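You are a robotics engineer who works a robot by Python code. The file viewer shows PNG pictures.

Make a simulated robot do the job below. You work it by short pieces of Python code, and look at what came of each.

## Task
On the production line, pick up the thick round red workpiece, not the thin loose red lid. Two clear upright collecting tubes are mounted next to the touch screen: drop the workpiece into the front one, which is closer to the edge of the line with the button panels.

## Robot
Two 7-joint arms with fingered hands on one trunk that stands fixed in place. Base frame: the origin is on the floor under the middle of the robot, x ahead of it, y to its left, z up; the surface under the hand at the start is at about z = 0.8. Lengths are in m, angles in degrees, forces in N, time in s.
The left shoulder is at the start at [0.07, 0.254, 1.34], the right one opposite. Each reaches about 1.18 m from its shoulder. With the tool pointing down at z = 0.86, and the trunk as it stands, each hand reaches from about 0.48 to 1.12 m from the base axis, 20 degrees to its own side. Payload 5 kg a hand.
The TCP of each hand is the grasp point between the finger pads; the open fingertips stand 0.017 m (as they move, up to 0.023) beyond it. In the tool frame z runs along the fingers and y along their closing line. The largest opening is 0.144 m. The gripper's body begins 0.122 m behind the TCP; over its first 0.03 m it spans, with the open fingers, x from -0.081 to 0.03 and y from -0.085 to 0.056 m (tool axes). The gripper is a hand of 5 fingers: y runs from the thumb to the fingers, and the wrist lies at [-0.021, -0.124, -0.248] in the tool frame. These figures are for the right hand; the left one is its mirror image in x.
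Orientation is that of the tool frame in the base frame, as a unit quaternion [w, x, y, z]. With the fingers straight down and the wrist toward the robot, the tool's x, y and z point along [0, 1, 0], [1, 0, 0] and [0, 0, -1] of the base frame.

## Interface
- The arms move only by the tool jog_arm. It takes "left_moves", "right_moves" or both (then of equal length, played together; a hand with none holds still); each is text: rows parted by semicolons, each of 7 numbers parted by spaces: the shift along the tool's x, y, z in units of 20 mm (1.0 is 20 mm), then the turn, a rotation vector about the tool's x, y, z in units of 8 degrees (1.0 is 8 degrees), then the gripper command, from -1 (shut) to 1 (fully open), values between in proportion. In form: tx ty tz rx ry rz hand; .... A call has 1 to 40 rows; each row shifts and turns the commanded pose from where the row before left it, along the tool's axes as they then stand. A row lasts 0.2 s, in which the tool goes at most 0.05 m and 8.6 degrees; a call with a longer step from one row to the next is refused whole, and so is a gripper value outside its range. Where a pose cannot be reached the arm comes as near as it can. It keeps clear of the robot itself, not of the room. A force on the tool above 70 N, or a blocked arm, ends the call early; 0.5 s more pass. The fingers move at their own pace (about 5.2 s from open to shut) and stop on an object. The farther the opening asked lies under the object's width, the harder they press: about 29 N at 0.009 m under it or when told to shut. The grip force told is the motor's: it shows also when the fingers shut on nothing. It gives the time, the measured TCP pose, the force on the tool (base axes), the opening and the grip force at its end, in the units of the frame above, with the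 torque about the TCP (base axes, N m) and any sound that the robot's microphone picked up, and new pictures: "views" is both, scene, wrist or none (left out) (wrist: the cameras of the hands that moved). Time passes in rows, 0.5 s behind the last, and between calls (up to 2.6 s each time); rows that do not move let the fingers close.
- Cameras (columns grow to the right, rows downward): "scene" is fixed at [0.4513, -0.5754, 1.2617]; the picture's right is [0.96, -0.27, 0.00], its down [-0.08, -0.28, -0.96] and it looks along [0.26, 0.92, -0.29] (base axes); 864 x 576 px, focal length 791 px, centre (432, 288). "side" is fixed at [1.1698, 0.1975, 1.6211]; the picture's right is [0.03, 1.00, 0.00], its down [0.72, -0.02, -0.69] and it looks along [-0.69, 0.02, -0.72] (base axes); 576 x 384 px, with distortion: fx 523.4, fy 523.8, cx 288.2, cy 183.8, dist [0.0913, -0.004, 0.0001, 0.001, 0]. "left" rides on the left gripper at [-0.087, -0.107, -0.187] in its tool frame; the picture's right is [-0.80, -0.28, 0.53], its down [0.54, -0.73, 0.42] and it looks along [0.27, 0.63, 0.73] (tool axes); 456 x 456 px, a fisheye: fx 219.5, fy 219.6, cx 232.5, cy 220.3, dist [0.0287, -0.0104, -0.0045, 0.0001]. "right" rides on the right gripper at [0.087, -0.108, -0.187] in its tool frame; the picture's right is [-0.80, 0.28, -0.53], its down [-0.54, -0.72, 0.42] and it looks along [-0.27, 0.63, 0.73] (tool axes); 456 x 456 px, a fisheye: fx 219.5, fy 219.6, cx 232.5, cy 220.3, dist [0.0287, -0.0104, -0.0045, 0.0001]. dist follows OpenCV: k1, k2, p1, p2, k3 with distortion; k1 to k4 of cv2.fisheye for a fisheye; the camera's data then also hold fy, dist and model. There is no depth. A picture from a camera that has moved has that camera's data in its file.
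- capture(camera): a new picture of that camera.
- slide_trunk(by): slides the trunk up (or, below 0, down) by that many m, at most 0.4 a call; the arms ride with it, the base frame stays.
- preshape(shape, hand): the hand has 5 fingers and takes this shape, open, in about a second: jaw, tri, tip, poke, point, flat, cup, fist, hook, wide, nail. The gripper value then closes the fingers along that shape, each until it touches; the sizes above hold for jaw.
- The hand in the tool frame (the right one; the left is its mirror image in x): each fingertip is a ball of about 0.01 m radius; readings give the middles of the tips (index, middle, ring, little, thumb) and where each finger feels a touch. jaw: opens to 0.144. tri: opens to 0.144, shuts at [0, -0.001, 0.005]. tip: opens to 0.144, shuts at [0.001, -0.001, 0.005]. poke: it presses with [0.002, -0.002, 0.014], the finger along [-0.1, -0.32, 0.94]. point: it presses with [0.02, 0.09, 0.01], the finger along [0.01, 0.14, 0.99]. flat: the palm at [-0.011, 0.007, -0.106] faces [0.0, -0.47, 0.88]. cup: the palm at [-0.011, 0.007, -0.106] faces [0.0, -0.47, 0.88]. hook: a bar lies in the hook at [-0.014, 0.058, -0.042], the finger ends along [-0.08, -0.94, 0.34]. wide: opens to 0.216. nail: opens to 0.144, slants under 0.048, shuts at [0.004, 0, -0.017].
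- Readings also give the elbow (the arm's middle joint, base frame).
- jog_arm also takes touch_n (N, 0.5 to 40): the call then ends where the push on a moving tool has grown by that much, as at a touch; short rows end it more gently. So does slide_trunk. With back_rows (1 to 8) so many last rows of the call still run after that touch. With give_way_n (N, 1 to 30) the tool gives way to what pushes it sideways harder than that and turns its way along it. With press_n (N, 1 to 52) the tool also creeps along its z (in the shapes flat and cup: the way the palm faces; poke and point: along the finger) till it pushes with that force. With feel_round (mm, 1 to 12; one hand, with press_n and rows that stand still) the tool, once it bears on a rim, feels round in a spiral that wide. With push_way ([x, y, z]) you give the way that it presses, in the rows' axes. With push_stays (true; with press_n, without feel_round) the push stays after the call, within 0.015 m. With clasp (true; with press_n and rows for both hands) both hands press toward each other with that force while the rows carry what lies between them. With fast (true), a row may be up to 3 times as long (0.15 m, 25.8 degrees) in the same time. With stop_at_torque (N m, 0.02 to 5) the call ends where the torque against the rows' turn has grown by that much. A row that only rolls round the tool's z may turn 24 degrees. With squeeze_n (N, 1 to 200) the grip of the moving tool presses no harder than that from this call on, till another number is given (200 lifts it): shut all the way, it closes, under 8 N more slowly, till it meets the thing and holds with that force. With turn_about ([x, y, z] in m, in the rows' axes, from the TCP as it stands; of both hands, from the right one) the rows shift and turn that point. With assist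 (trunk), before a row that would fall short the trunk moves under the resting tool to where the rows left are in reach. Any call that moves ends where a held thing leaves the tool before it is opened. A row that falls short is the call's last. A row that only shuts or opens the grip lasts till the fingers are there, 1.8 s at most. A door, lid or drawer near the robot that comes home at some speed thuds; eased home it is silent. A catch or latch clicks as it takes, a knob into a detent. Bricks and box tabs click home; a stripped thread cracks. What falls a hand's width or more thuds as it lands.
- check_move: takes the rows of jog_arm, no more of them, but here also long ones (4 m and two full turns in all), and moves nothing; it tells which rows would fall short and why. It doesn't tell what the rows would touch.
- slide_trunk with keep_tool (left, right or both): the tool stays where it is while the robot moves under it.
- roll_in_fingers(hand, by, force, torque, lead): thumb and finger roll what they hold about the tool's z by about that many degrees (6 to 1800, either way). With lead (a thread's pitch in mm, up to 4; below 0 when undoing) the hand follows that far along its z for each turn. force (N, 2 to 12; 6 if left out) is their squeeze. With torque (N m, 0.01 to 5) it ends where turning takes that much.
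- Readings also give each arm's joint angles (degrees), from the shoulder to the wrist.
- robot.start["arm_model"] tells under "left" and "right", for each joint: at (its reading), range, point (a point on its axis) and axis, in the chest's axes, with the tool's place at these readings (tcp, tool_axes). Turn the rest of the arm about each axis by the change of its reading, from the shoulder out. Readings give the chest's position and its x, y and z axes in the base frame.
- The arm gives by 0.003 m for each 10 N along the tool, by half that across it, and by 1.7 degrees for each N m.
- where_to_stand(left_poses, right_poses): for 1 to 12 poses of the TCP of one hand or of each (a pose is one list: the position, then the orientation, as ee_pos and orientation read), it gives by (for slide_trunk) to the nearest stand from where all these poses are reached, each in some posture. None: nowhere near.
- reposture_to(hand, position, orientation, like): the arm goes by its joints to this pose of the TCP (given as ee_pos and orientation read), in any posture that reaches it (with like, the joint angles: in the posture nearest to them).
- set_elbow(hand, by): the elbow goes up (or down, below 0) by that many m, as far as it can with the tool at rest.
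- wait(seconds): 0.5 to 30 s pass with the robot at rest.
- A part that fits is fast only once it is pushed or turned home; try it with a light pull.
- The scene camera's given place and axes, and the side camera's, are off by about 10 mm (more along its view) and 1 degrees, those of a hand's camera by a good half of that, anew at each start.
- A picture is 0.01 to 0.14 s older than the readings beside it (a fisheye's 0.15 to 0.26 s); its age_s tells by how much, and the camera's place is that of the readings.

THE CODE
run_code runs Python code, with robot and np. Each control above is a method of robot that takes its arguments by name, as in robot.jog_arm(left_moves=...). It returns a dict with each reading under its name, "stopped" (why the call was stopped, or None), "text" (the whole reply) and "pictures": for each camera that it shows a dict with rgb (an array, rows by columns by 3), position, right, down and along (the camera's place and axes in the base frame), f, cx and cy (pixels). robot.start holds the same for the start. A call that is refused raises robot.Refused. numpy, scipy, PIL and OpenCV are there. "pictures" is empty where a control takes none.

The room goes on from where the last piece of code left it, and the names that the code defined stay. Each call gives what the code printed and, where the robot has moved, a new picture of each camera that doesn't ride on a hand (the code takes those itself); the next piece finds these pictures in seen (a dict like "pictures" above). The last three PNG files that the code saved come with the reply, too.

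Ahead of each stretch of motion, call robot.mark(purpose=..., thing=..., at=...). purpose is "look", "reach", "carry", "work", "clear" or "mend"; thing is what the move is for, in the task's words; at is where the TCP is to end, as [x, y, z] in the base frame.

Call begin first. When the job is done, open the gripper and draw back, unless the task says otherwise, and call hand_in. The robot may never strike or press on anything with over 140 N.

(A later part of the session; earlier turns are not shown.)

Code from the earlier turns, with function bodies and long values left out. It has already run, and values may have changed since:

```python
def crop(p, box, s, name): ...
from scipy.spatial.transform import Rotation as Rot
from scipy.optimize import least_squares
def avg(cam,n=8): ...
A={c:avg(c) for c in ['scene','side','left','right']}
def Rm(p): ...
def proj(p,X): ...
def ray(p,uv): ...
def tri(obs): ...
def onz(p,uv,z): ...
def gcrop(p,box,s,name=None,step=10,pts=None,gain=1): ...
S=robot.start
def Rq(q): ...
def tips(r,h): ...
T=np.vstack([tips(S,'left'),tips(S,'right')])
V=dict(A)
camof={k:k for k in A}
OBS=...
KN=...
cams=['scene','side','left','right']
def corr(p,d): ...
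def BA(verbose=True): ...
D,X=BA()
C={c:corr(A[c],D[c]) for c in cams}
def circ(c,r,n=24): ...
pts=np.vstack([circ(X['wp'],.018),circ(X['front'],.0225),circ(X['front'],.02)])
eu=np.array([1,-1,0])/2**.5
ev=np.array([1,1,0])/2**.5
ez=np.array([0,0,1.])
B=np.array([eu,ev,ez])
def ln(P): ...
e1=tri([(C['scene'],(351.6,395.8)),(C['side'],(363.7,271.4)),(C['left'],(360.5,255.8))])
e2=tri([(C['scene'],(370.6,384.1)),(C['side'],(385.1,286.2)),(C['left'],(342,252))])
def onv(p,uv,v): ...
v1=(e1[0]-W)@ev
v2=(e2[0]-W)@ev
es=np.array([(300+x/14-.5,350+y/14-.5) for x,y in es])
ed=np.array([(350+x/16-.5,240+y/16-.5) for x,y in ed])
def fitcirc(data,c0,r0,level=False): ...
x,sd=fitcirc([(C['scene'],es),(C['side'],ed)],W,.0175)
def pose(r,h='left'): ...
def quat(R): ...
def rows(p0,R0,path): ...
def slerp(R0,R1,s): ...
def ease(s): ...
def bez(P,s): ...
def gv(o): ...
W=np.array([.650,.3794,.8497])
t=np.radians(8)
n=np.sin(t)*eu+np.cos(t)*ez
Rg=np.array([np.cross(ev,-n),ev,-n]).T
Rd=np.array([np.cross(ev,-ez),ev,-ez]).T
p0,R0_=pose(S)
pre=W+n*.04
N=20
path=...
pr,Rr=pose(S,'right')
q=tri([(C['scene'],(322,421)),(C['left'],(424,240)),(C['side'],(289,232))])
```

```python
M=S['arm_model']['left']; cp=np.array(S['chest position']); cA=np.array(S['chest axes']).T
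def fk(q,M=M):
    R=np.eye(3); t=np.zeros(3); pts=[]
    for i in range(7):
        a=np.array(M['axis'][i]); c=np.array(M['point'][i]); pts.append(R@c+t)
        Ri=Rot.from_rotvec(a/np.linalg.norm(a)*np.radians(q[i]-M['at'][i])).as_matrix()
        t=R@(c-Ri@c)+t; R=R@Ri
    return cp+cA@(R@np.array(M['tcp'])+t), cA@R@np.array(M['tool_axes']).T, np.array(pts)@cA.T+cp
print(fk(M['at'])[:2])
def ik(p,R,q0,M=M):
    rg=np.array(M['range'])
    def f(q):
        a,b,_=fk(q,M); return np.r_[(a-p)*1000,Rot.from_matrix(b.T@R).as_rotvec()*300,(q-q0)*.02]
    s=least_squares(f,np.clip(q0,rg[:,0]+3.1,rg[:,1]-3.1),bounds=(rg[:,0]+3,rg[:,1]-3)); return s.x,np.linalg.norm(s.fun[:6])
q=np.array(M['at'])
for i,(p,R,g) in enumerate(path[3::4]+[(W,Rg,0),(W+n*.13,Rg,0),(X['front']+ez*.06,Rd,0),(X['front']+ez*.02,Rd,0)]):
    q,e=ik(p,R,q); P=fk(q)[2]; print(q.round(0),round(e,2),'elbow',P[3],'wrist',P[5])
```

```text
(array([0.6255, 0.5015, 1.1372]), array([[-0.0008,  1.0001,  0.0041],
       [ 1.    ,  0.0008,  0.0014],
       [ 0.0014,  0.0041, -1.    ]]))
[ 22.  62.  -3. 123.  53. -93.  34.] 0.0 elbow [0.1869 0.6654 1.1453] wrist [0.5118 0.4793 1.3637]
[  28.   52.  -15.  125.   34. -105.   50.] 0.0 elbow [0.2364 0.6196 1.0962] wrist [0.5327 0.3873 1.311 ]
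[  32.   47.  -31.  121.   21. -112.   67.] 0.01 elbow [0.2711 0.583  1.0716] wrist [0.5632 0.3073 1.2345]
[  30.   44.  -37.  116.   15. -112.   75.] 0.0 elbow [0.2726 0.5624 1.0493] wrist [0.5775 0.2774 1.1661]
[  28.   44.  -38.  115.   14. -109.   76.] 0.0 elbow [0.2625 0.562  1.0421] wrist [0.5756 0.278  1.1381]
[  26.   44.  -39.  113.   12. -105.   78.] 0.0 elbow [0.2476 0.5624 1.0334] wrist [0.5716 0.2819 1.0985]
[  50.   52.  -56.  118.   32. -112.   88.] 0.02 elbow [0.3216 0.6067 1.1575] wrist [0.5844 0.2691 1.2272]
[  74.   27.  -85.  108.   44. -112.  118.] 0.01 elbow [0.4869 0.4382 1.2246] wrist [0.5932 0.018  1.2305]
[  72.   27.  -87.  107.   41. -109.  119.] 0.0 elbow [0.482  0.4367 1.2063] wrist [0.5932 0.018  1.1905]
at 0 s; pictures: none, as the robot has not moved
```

```python
pre=W+n*.055
robot.mark(purpose='reach',thing='thick round red workpiece',at=[float(a) for a in W+n*.002])
r=robot.preshape(shape='tip',hand='left'); print(r['text'])
p0,R0_=pose(r); N=18
path=[(bez([p0,p0*.45+pre*.55+ez*.07,pre+n*.08,pre],ease(i/N)),slerp(R0_,Rg,ease(i/N)),gv(.052)) for i in range(1,N+1)]
r=robot.jog_arm(left_moves=rows(p0,R0_,path)); print(r['text'])
r1=r; A1={c:avg(c,5) for c in cams}; C1={c:corr(A1[c],D[c]) for c in cams}
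T1=tips(r,'left'); print([ln(a) for a in T1])
def circn(c,r,n,k=20):
    a=np.linspace(0,2*np.pi,k,endpoint=False); b1=np.cross(ev,n); b1/=np.linalg.norm(b1); b2=np.cross(n,b1); return c+r*(np.outer(np.cos(a),b1)+np.outer(np.sin(a),b2))
pts=np.vstack([T1,circn(W,.0175,n)])
gcrop(C1['left'],(130,170,350,390),5,'a.png',pts=proj(C1['left'],pts))
gcrop(C1['scene'],(270,250,430,430),6,'b.png',pts=proj(C1['scene'],pts))
gcrop(C1['side'],(320,170,460,310),7,'c.png',pts=proj(C1['side'],pts))
```

```text
clock: 0.9
left_ee_pos: [0.6299, 0.5026, 1.1317]
left_orientation: [-0.001, 0.706, 0.708, 0.0]
left_force: [0.0, -0.1, -0.3]
left_moment: [-0.03, 0.0, 0.0]
left_opening: 0.14
left_grip_force: 0.1
left_shape: tip
left_fingertips: [[0.0003, 0.0764, 0.0056], [0.0128, -0.0054, -0.0594], [0.0354, -0.0097, -0.0755], [0.0516, -0.0124, -0.079], [0.0, -0.0835, 0.0034]]
left_joint angles: [17.3, 64.8, 4.9, 120.7, 61.2, -88.7, 25.5]
left_elbow: [0.165, 0.6791, 1.1641]
right_ee_pos: [0.8341, 0.0022, 1.2099]
right_orientation: [0.001, 0.708, 0.706, -0.001]
right_force: [0.0, -0.5, 1.0]
right_moment: [-0.03, -0.01, 0.02]
right_opening: 0.1436
right_grip_force: 0.0
right_shape: jaw
right_fingertips: [[0.0095, 0.0806, 0.0053], [-0.0161, 0.0821, 0.0068], [-0.0393, 0.083, -0.0007], [-0.0615, 0.0796, -0.0263], [-0.0007, -0.0833, 0.0026]]
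right_joint angles: [100.3, 23.2, -89.1, 90.4, -114.9, 80.7, -111.0]
right_elbow: [0.5065, -0.4063, 1.4215]
trunk travel left (down, up): [-0.438, 0.502]
chest position: [0.0081, 0.0039, 1.3402]
chest axes: [[1.0, 0.0, -0.0053], [0.0, 1.0, -0.0021], [0.0053, 0.0021, 1.0]]
clock: 5.5
left_ee_pos: [0.6557, 0.3726, 0.9049]
left_orientation: [-0.062, 0.383, 0.921, 0.026]
left_force: [0.8, -0.1, 0.5]
left_moment: [0.0, -0.01, -0.01]
left_opening: 0.0509
left_grip_force: 0.0
left_shape: tip
left_fingertips: [[-0.0004, 0.0359, 0.0058], [0.0124, -0.0052, -0.0668], [0.0358, -0.011, -0.0777], [0.0508, -0.0116, -0.0876], [-0.0003, -0.0367, 0.003]]
left_joint angles: [25.8, 40.4, -31.9, 116.8, 10.1, -112.2, 71.0]
left_elbow: [0.2588, 0.541, 1.0213]
right_ee_pos: [0.8342, 0.0023, 1.2098]
right_orientation: [0.001, 0.708, 0.706, -0.001]
right_force: [-1.0, 0.3, 0.8]
right_moment: [0.03, 0.01, 0.0]
right_opening: 0.1436
right_grip_force: 0.0
right_shape: jaw
right_fingertips: [[0.0095, 0.0806, 0.0053], [-0.0161, 0.0821, 0.0068], [-0.0393, 0.083, -0.0007], [-0.0615, 0.0796, -0.0263], [-0.0007, -0.0833, 0.0026]]
right_joint angles: [100.4, 23.0, -89.1, 90.4, -114.9, 80.8, -110.9]
right_elbow: [0.5061, -0.4054, 1.4219]
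left joints allow a turn about the tool's z of: [260.0, -10.0]
trunk travel left (down, up): [-0.438, 0.502]
chest position: [0.0071, 0.0011, 1.3393]
chest axes: [[1.0, 0.0, -0.0058], [0.0, 1.0, -0.0012], [0.0058, 0.0012, 1.0]]
[array([ 8.6, 35.1, 49.4]), array([  5.5,  -6. , 123.1]), array([-16.2, -11.7, 137. ]), array([-29.8, -12.3, 148.8]), array([  8.6, -37.5,  52.2])]
at 6 s; pictures: scene, side, a.png, b.png, c.png
```

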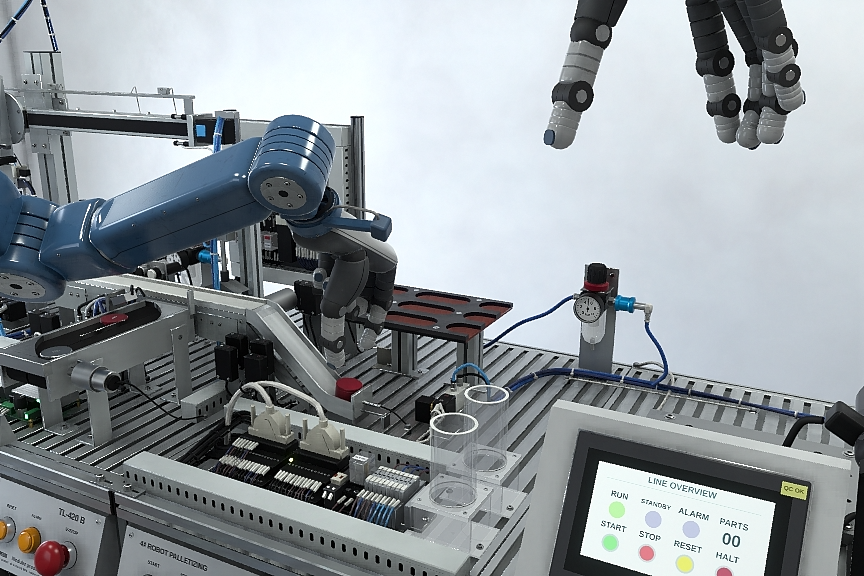

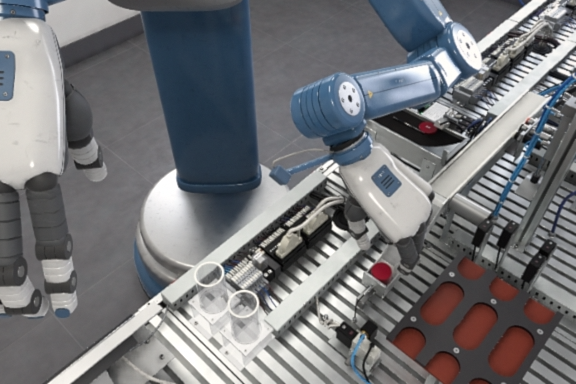

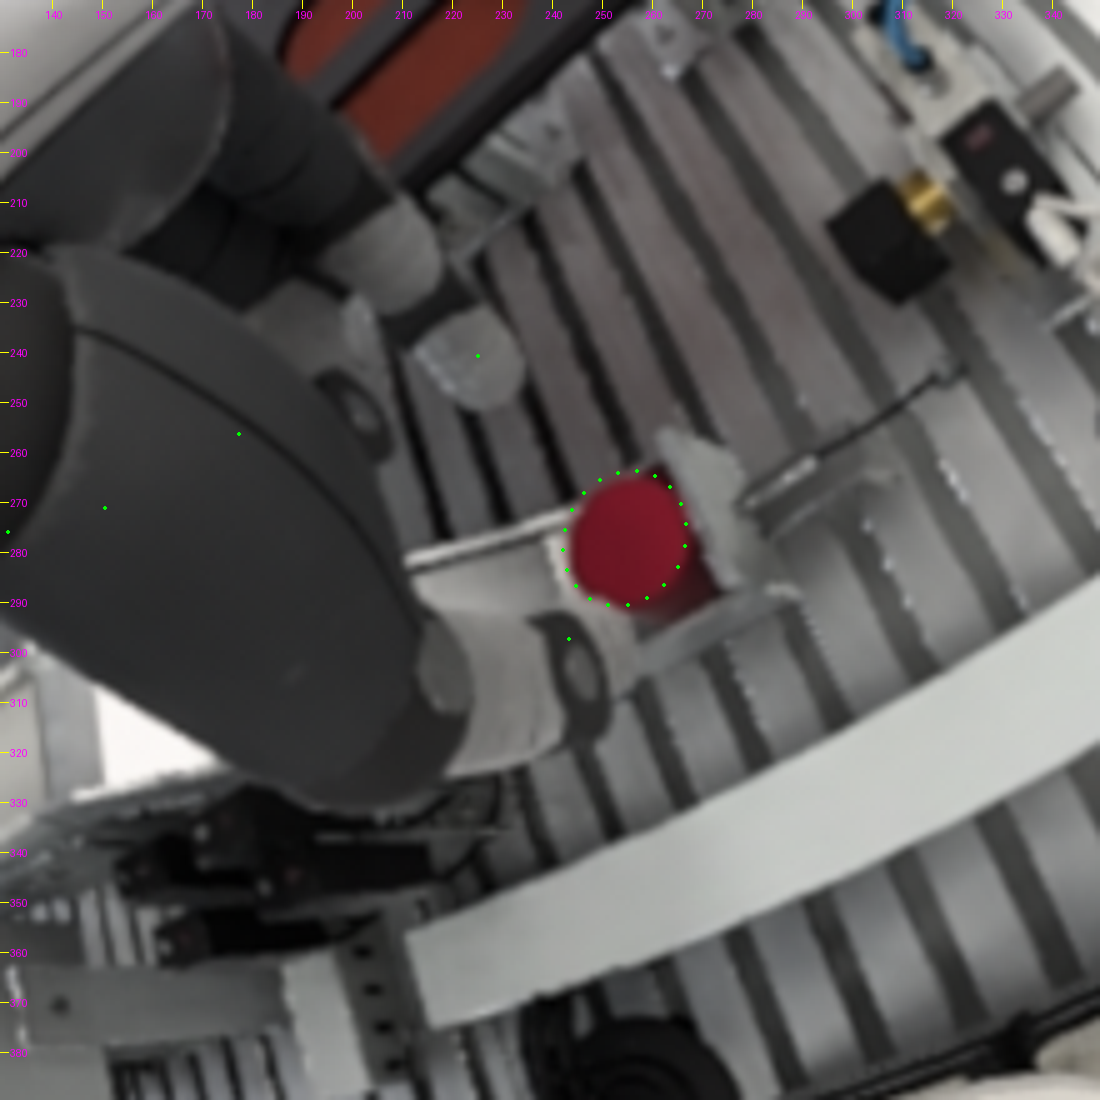

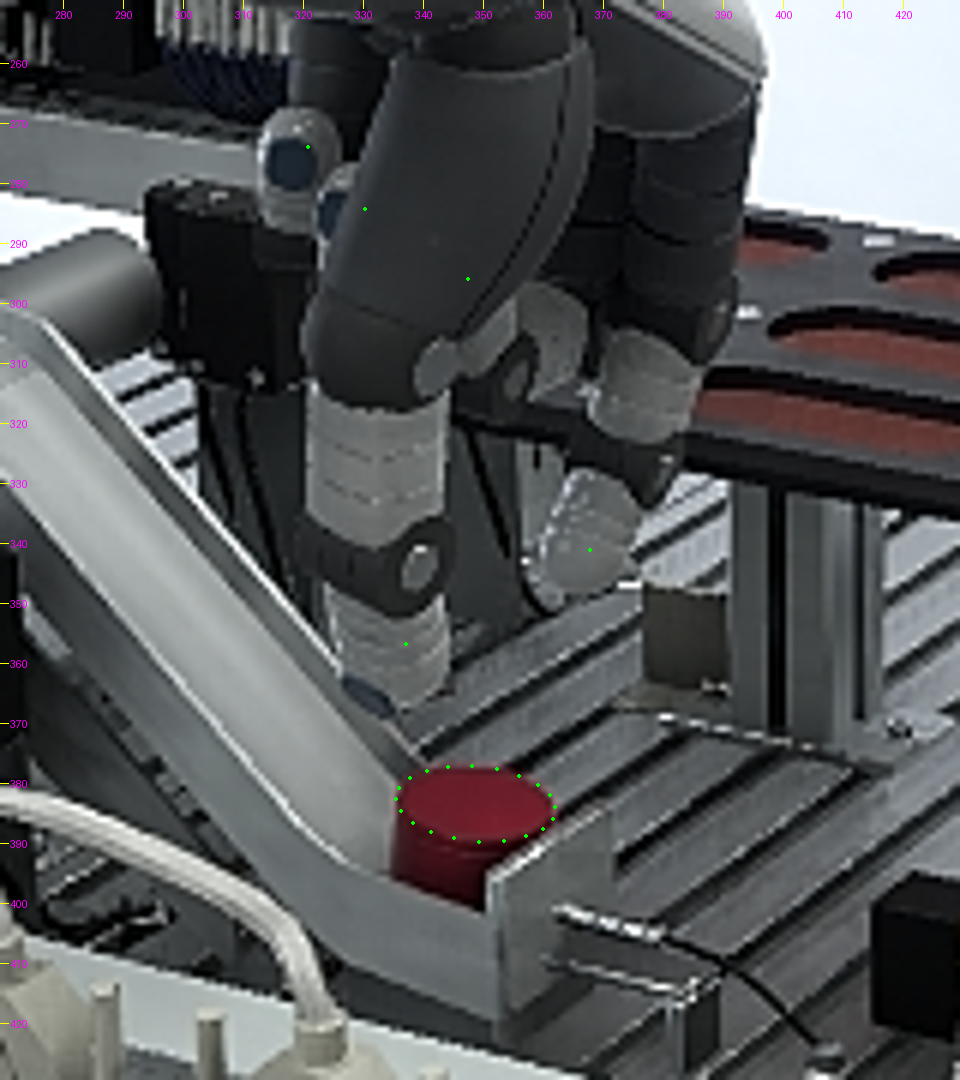

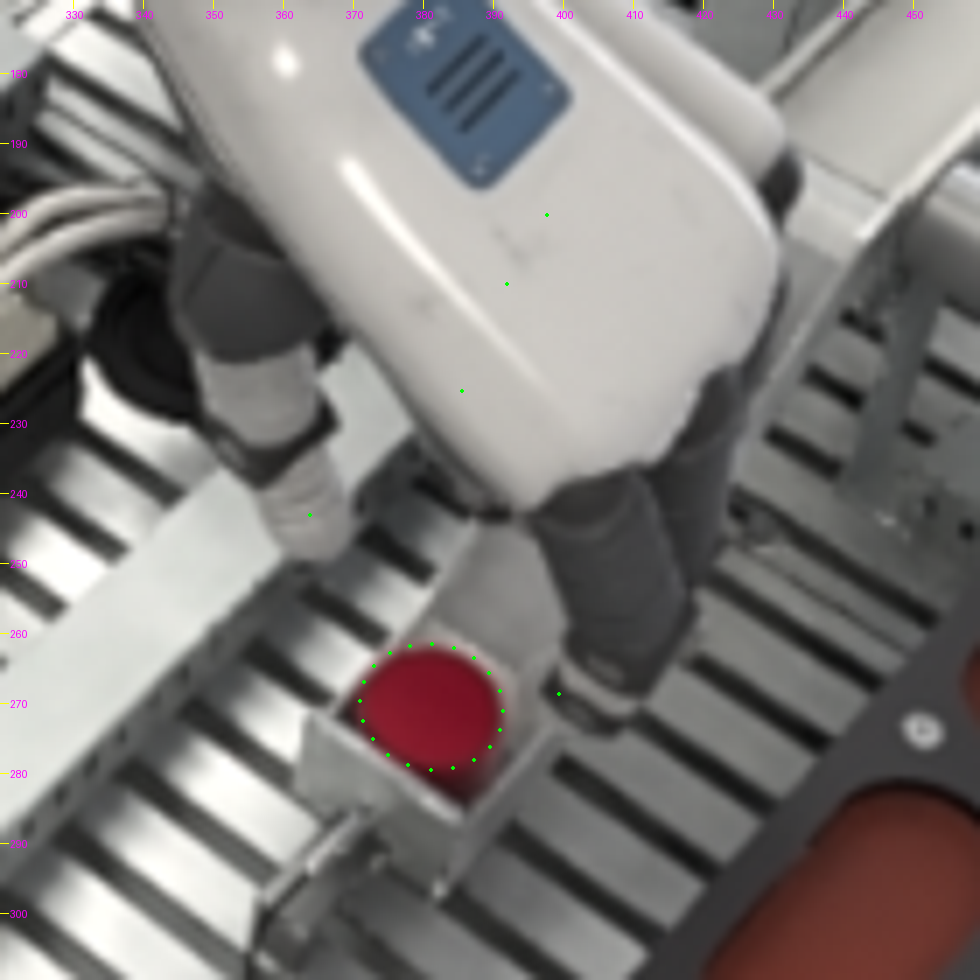

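```python
V['left1']=A1['left']; camof['left1']='left'
OBS['left1']=dict(wp=(130+628/5-.5,170+539/5-.5),led=(130+978/5-.5,170+136/5-.5),vs=(130+1015/5-.5,170+181/5-.5))
allp=np.array(list(X.values()))
for k,uv in zip(X,proj(C1['left'],allp)): print(k,uv)
gcrop(C1['left'],(150,0,456,300),5,'a.png',pts=proj(C1['left'],allp))
P=fk(r['left_joint angles'])[2]; print(P,[ln(a) for a in P])
gcrop(C1['scene'],(0,170,240,400),6,'b.png',pts=proj(C1['scene'],np.vstack([P,r['left_elbow']])))
gcrop(C1['side'],(330,0,520,180),7,'c.png',pts=proj(C1['side'],np.vstack([P,r['left_elbow']])))
q,e=ik(fk(r['left_joint angles'])[0]-n*.054,Rg,np.array(r['left_joint angles'])); print(q,fk(q)[2])
```

```text
A1 [186.8525 217.1483]
A2 [242.6727 164.2064]
B1 [180.4834 186.5943]
B2 [227.123  138.6866]
C1 [176.237  163.5797]
C2 [216.0598 121.1489]
back [489.4263 178.0877]
front [539.0634 262.8387]
h1 [395.5056  63.4692]
h2 [404.2682  77.7551]
h3 [431.9248  92.5743]
h4 [459.0401  97.5072]
led [324.3929 196.7685]
lid [114.35   400.6033]
vs [331.6003 205.3787]
wp [254.231  277.1454]
[[0.0708 0.1728 1.3406]
 [0.0708 0.2548 1.3406]
 [0.1173 0.3459 1.2444]
 [0.2579 0.5441 1.022 ]
 [0.3749 0.468  1.0516]
 [0.5706 0.2767 1.1585]
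 [0.5901 0.3044 1.1152]] [array([-263.5, -555.6,  490.9]), array([-321.5, -497.6,  490.9]), array([-353. , -400.4,  394.7]), array([-393.7, -160.8,  172.3]), array([-257.2, -131.9,  201.9]), array([  16.4, -128.8,  308.8]), array([ 10.6, -95.4, 265.5])]
[  22.1186   40.5815  -33.1554  113.9438    8.2234 -106.9558   72.7595] [[0.0708 0.1728 1.3406]
 [0.0708 0.2548 1.3406]
 [0.1109 0.3462 1.2419]
 [0.2365 0.5447 1.0109]
 [0.3576 0.4708 1.0257]
 [0.5677 0.2818 1.1058]
 [0.5868 0.3095 1.0623]]
at 6 s; pictures: a.png, b.png, c.png
```

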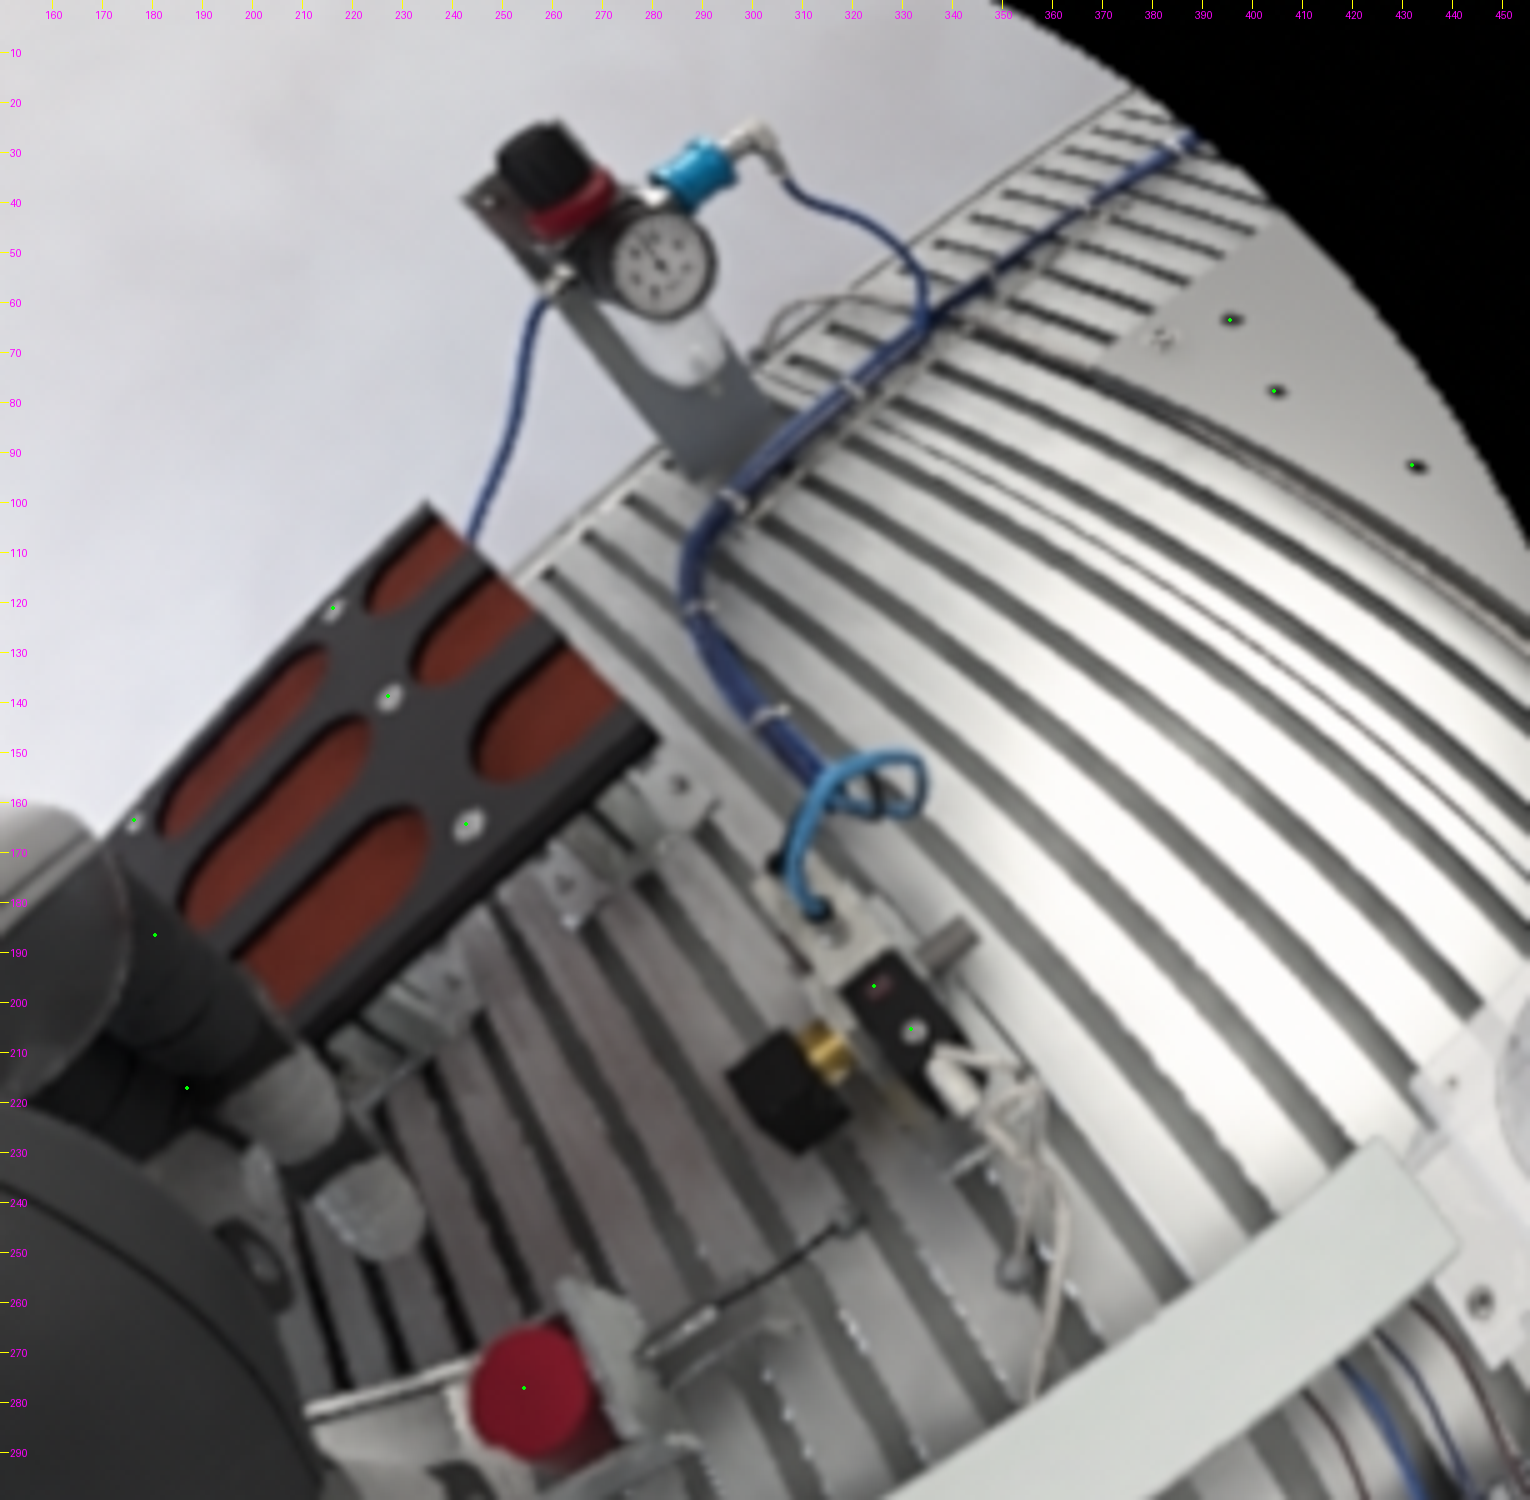

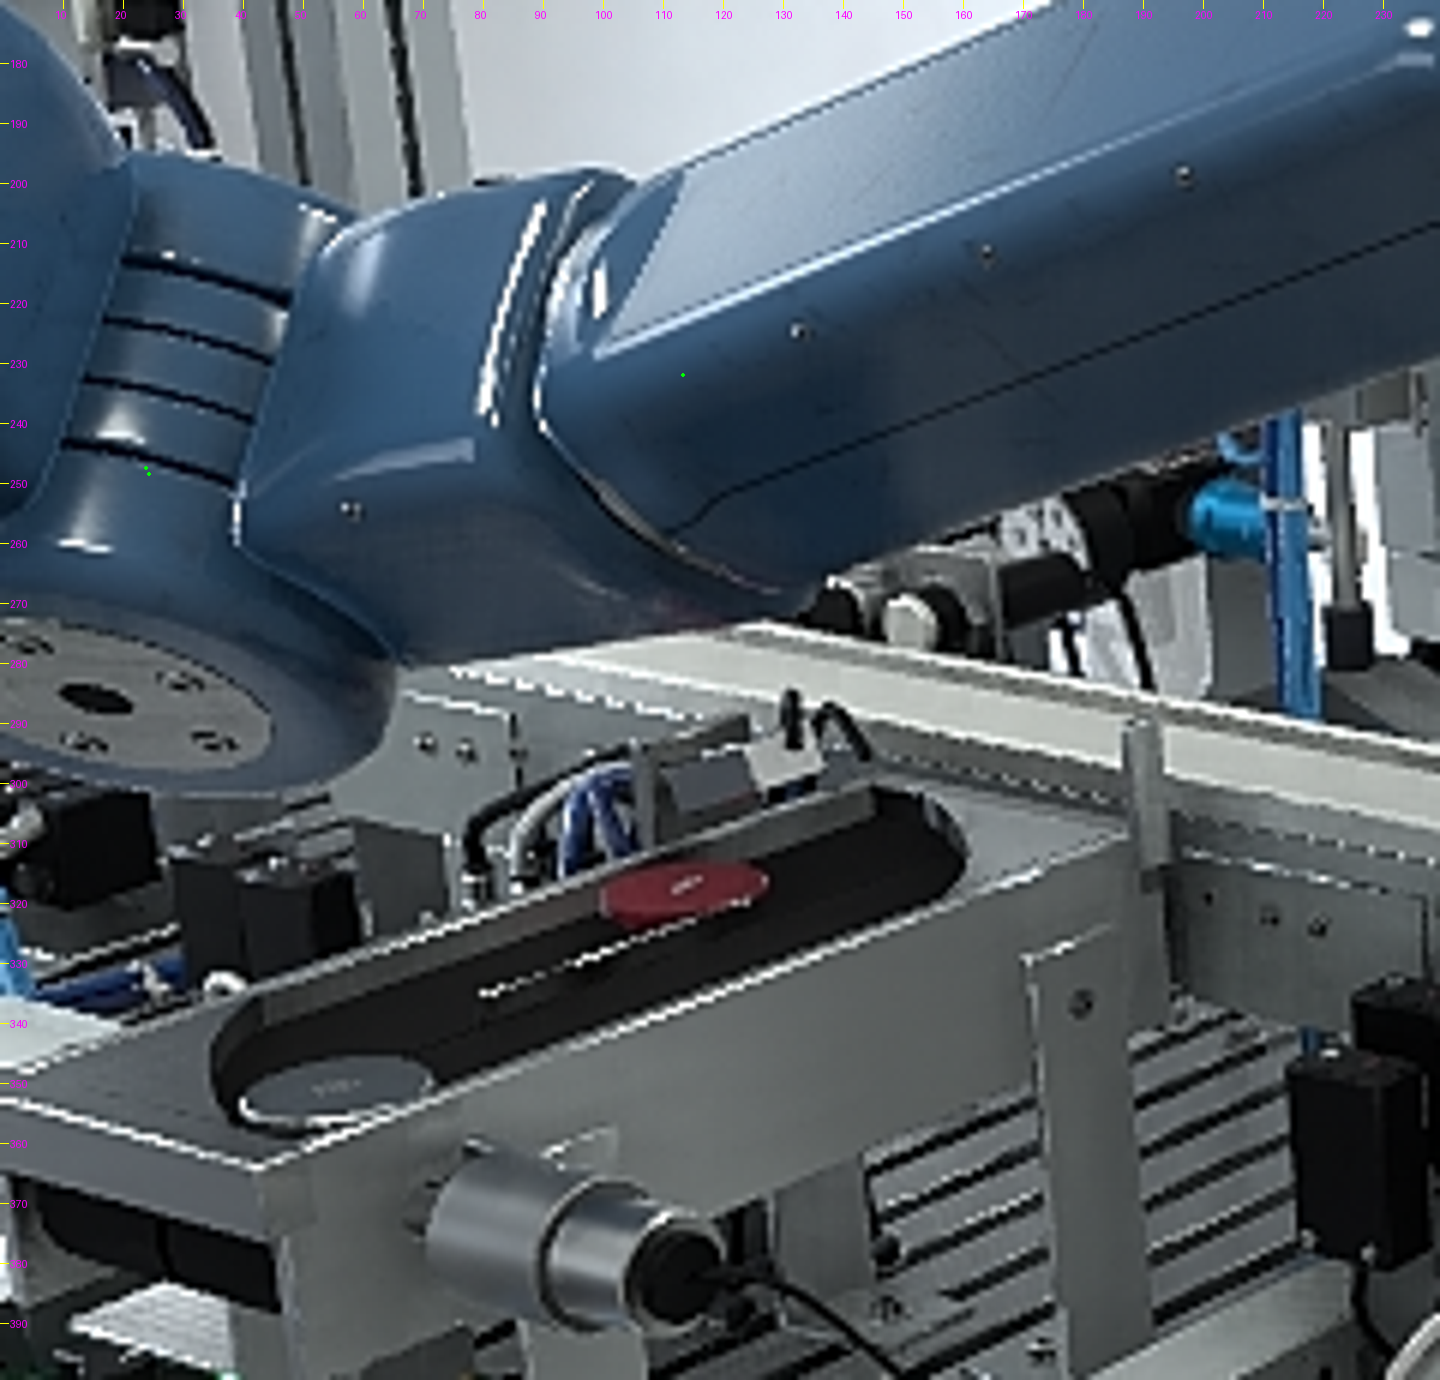

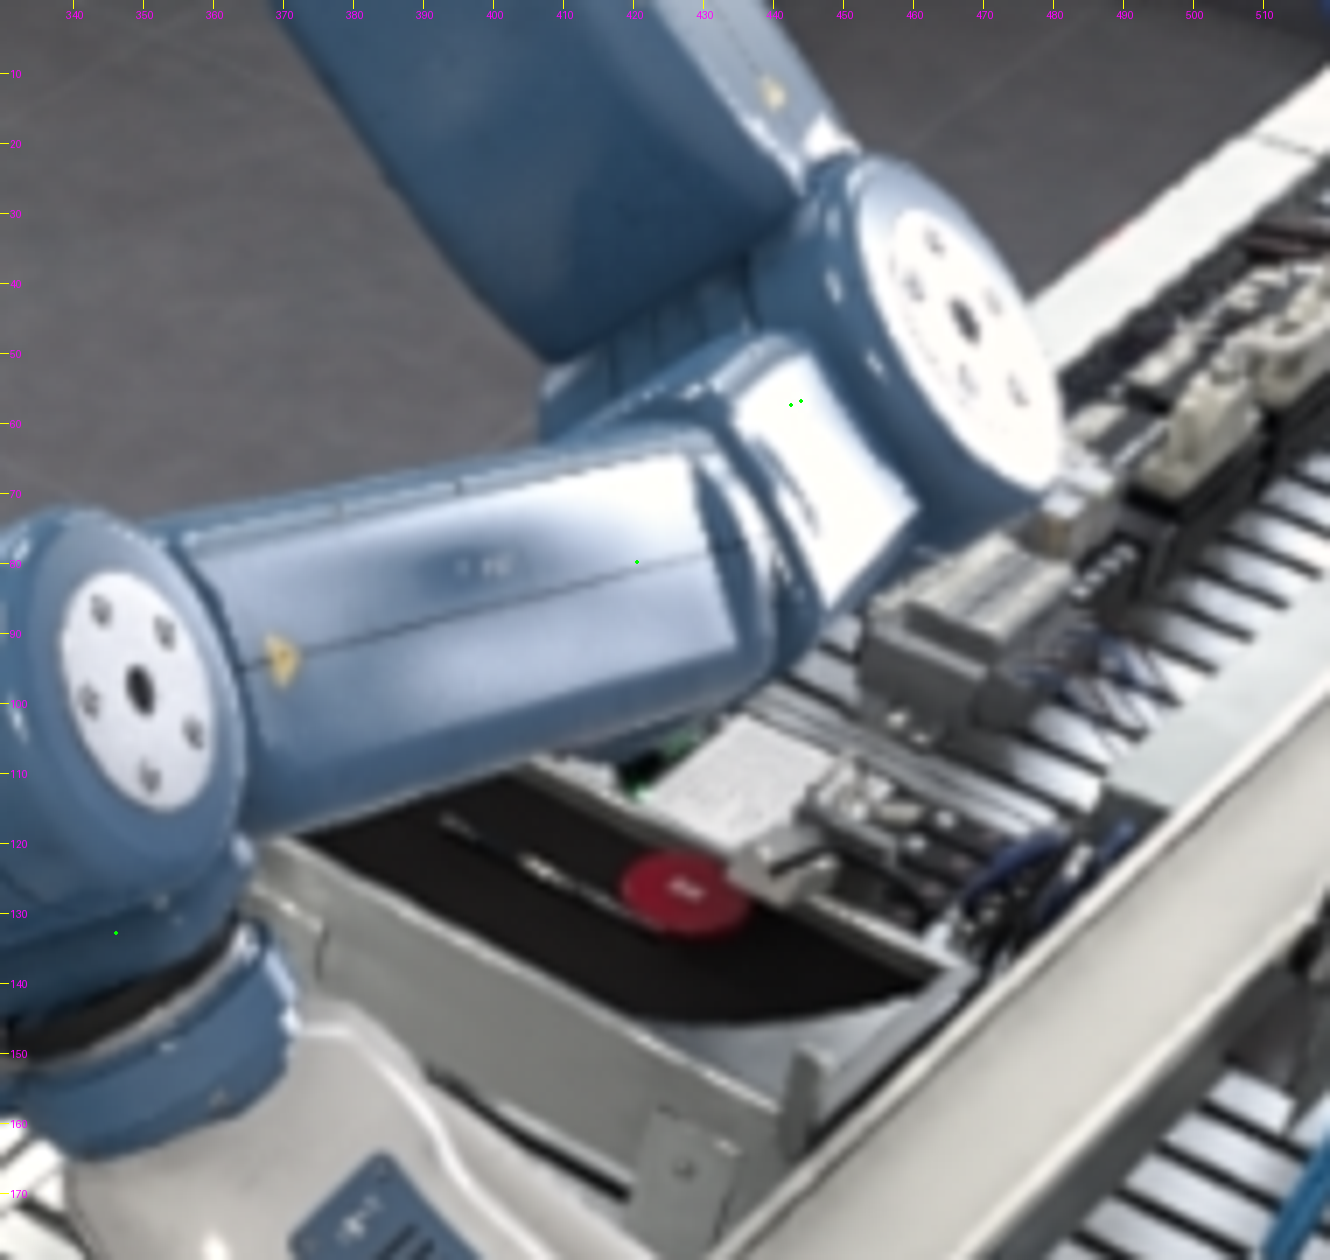

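```python
f=lambda x,y:(150+x/5-.5,y/5-.5)
OBS['left1'].update(A2=f(469,825),B2=f(390,697),C2=f(334,609),C1=f(135,822),h1=f(1232,320),h2=f(1276,391),h3=f(1416,466))
KN+=[('scene',T1[0],(270+584/6-.5,250+550/6-.5),1.0),('scene',T1[4],(270+392/6-.5,250+650/6-.5),1.2),('side',T1[4],(320+309/7-.5,170+520/7-.5),1.0),('left1',T1[0],(130+477/5-.5,170+360/5-.5),1.0)]
D,X=BA()
print(ln(X['wp']))
```

```text
scene {'A1': 0.03, 'A2': 0.33, 'B1': 0.04, 'B2': 0.09, 'C1': 0.12, 'C2': 0.21, 'wp': 0.17, 'front': 0.15, 'back': 0.19, 'led': 0.07, 'vs': 0.09, 'lid': 0.08}
side {'A1': 0.16, 'A2': 0.19, 'B1': 0.14, 'B2': 0.07, 'C1': 0.08, 'wp': 0.17, 'led': 0.09, 'vs': 0.17, 'front': 0.18, 'back': 0.21, 'lid': 0.06}
left {'A1': 0.17, 'A2': 0.45, 'B1': 0.17, 'B2': 0.08, 'C1': 0.23, 'C2': 0.14, 'wp': 0.32, 'front': 0.28, 'back': 0.11, 'vs': 0.34, 'led': 0.12, 'h1': 0.06, 'h2': 0.12, 'h3': 0.11, 'h4': 0.04, 'lid': 0.11}
right {'C2': 0.13, 'B2': 0.06, 'A2': 0.07, 'h1': 0.05, 'h2': 0.04, 'h3': 0.09, 'h4': 0.02, 'back': 0.31, 'front': 0.33, 'vs': 0.2}
left1 {'wp': 0.17, 'led': 0.13, 'vs': 0.12, 'A2': 0.11, 'B2': 0.1, 'C2': 0.08, 'C1': 0.21, 'h1': 0.02, 'h2': 0.05, 'h3': 0.11}
scene [-1.3 -1. ]; scene [-0.2  0.1]; scene [-0.4 -0.7]; scene [-0.5  0.3]; scene [0.4 1.5]; scene [ 0.1 -1.2]; scene [-0.1  0.7]; side [0.3 0.4]; side [1.6 0.5]; side [0.3 0.1]; side [-1.   0.1]; scene [0.3 0. ]; scene [ 1.5 -0.8]; side [ 0.3 -1. ]; left1 [0.4 0.2]; 
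scene [11.1306 -9.5461  4.5934] [-0.3513 -1.6337 -0.1095]
side [4.4761 3.228  2.4592] [ 0.0478  0.1506 -0.0869]
left [ 0.8242 -0.5431  0.9606] [-0.1339  0.0002 -0.5505]
right [0.9449 0.694  1.082 ] [0.4073 0.0768 0.1728]
A1 [0.7011 0.4747 0.9099] [0.7 0.9 0.8]
A2 [0.7769 0.3984 0.9098] [0.6 0.8 0.8]
B1 [0.7504 0.5245 0.9099] [0.8 1.  0.8]
B2 [0.8269 0.4483 0.9099] [0.7 0.9 0.8]
C1 [0.8003 0.5741 0.9099] [0.8 1.  0.8]
C2 [0.8765 0.4981 0.9099] [0.9 1.1 0.8]
back [0.7519 0.1455 0.9229] [0.8 0.8 0.8]
front [0.6966 0.0906 0.9228] [0.9 0.9 0.9]
h1 [1.0567 0.2083 0.8123] [2.5 1.4 2.1]
h2 [1.0094 0.1993 0.8123] [2.2 1.3 2.1]
h3 [0.9672 0.1568 0.8123] [2.  1.2 2.1]
h4 [0.9576 0.1094 0.8123] [2.1 1.6 2.1]
led [0.7638 0.313  0.8471] [0.6 0.8 0.9]
lid [0.3609 0.508  0.9274] [0.9 1.4 1.2]
vs [0.7531 0.3019 0.847 ] [0.6 0.8 0.9]
wp [0.6509 0.3787 0.8499] [0.7 1.  1. ]
[1.1 0.1 0.2]
at 6 s; pictures: none, as the robot has not moved
```

```python
W=X['wp'].copy()
Rx=Rot.from_rotvec([np.radians(-2.2),0,0]).as_matrix(); Rg2=Rg@Rx
mid=np.array([-.0003,-.0003,.0044])
pg=W-n*.003-Rg2@mid
robot.mark(purpose='reach',thing='thick round red workpiece',at=[float(a) for a in pg])
def brief(r):
    print({k:r[k] for k in r if k.startswith('left') or k in('stopped','clock') or 'sound' in k}); print('tcp',ln(pose(r)[0]),'tips',ln(tips(r,'left')[0]),ln(tips(r,'left')[4]))
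r=robot.set_elbow(hand='left',by=.05); brief(r)
p0,R0_=pose(r); N=10
path=[(p0+(pg-p0)*ease(i/N),slerp(R0_,Rg2,ease(i/(N-3))),gv(.047)) for i in range(1,N+1)]
r=robot.jog_arm(left_moves=rows(p0,R0_,path),touch_n=4); brief(r)
def look(r,extra,bl=(170,200,300,330),bs=(305,330,395,425),bd=(340,230,420,305),sc=(8,11,12)):
    global A2,C2
    A2={c:avg(c,6) for c in cams}; C2={c:corr(A2[c],D[c]) for c in cams}
    pts=np.vstack([tips(r,'left')[[0,4]],extra])
    gcrop(C2['left'],bl,sc[0],'a.png',pts=proj(C2['left'],pts),gain=1.4)
    gcrop(C2['scene'],bs,sc[1],'b.png',pts=proj(C2['scene'],pts),gain=1.3)
    gcrop(C2['side'],bd,sc[2],'c.png',pts=proj(C2['side'],pts))
look(r,circn(W,.0175,n))
```

```text
{'stopped': None, 'clock': 6.7, 'left_ee_pos': [0.6559, 0.3722, 0.9046], 'left_orientation': [-0.062, 0.383, 0.921, 0.026], 'left_force': [1.3, -0.2, -0.7], 'left_moment': [-0.01, -0.06, 0.02], 'left_opening': 0.0509, 'left_grip_force': 0.0, 'left_shape': 'tip', 'left_fingertips': [[-0.0004, 0.0359, 0.0058], [0.0124, -0.0052, -0.0668], [0.0358, -0.011, -0.0777], [0.0508, -0.0116, -0.0876], [-0.0003, -0.0367, 0.003]], 'left_joint angles': [33.5, 47.4, -43.6, 116.8, 18.8, -109.9, 81.0], 'left_elbow': [0.2761, 0.5838, 1.0754]}
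tcp [ 8.2 -1.  54.7] tips [ 7.9 34.9 49. ] [  8.  -37.7  51.7]
{'stopped': None, 'clock': 9.5, 'left_ee_pos': [0.6501, 0.3785, 0.8525], 'left_orientation': [-0.059, 0.381, 0.922, 0.044], 'left_force': [0.6, 0.4, 0.3], 'left_moment': [-0.01, -0.02, 0.0], 'left_opening': 0.048, 'left_grip_force': 0.0, 'left_shape': 'tip', 'left_fingertips': [[0.0001, 0.0342, 0.0057], [0.0124, -0.0052, -0.0668], [0.0347, -0.0104, -0.0781], [0.0508, -0.0116, -0.0876], [-0.0005, -0.0344, 0.0045]], 'left_joint angles': [29.5, 47.3, -45.8, 114.8, 13.6, -105.3, 83.0], 'left_elbow': [0.2544, 0.5789, 1.0603], "left joints allow a turn about the tool's z of": [260.0, -70.0]}
tcp [-0.4 -0.7  2.6] tips [-1.3 33.7 -1.7] [ -0.6 -34.9  -3.1]
at 10 s; pictures: scene, side, a.png, b.png, c.png
```

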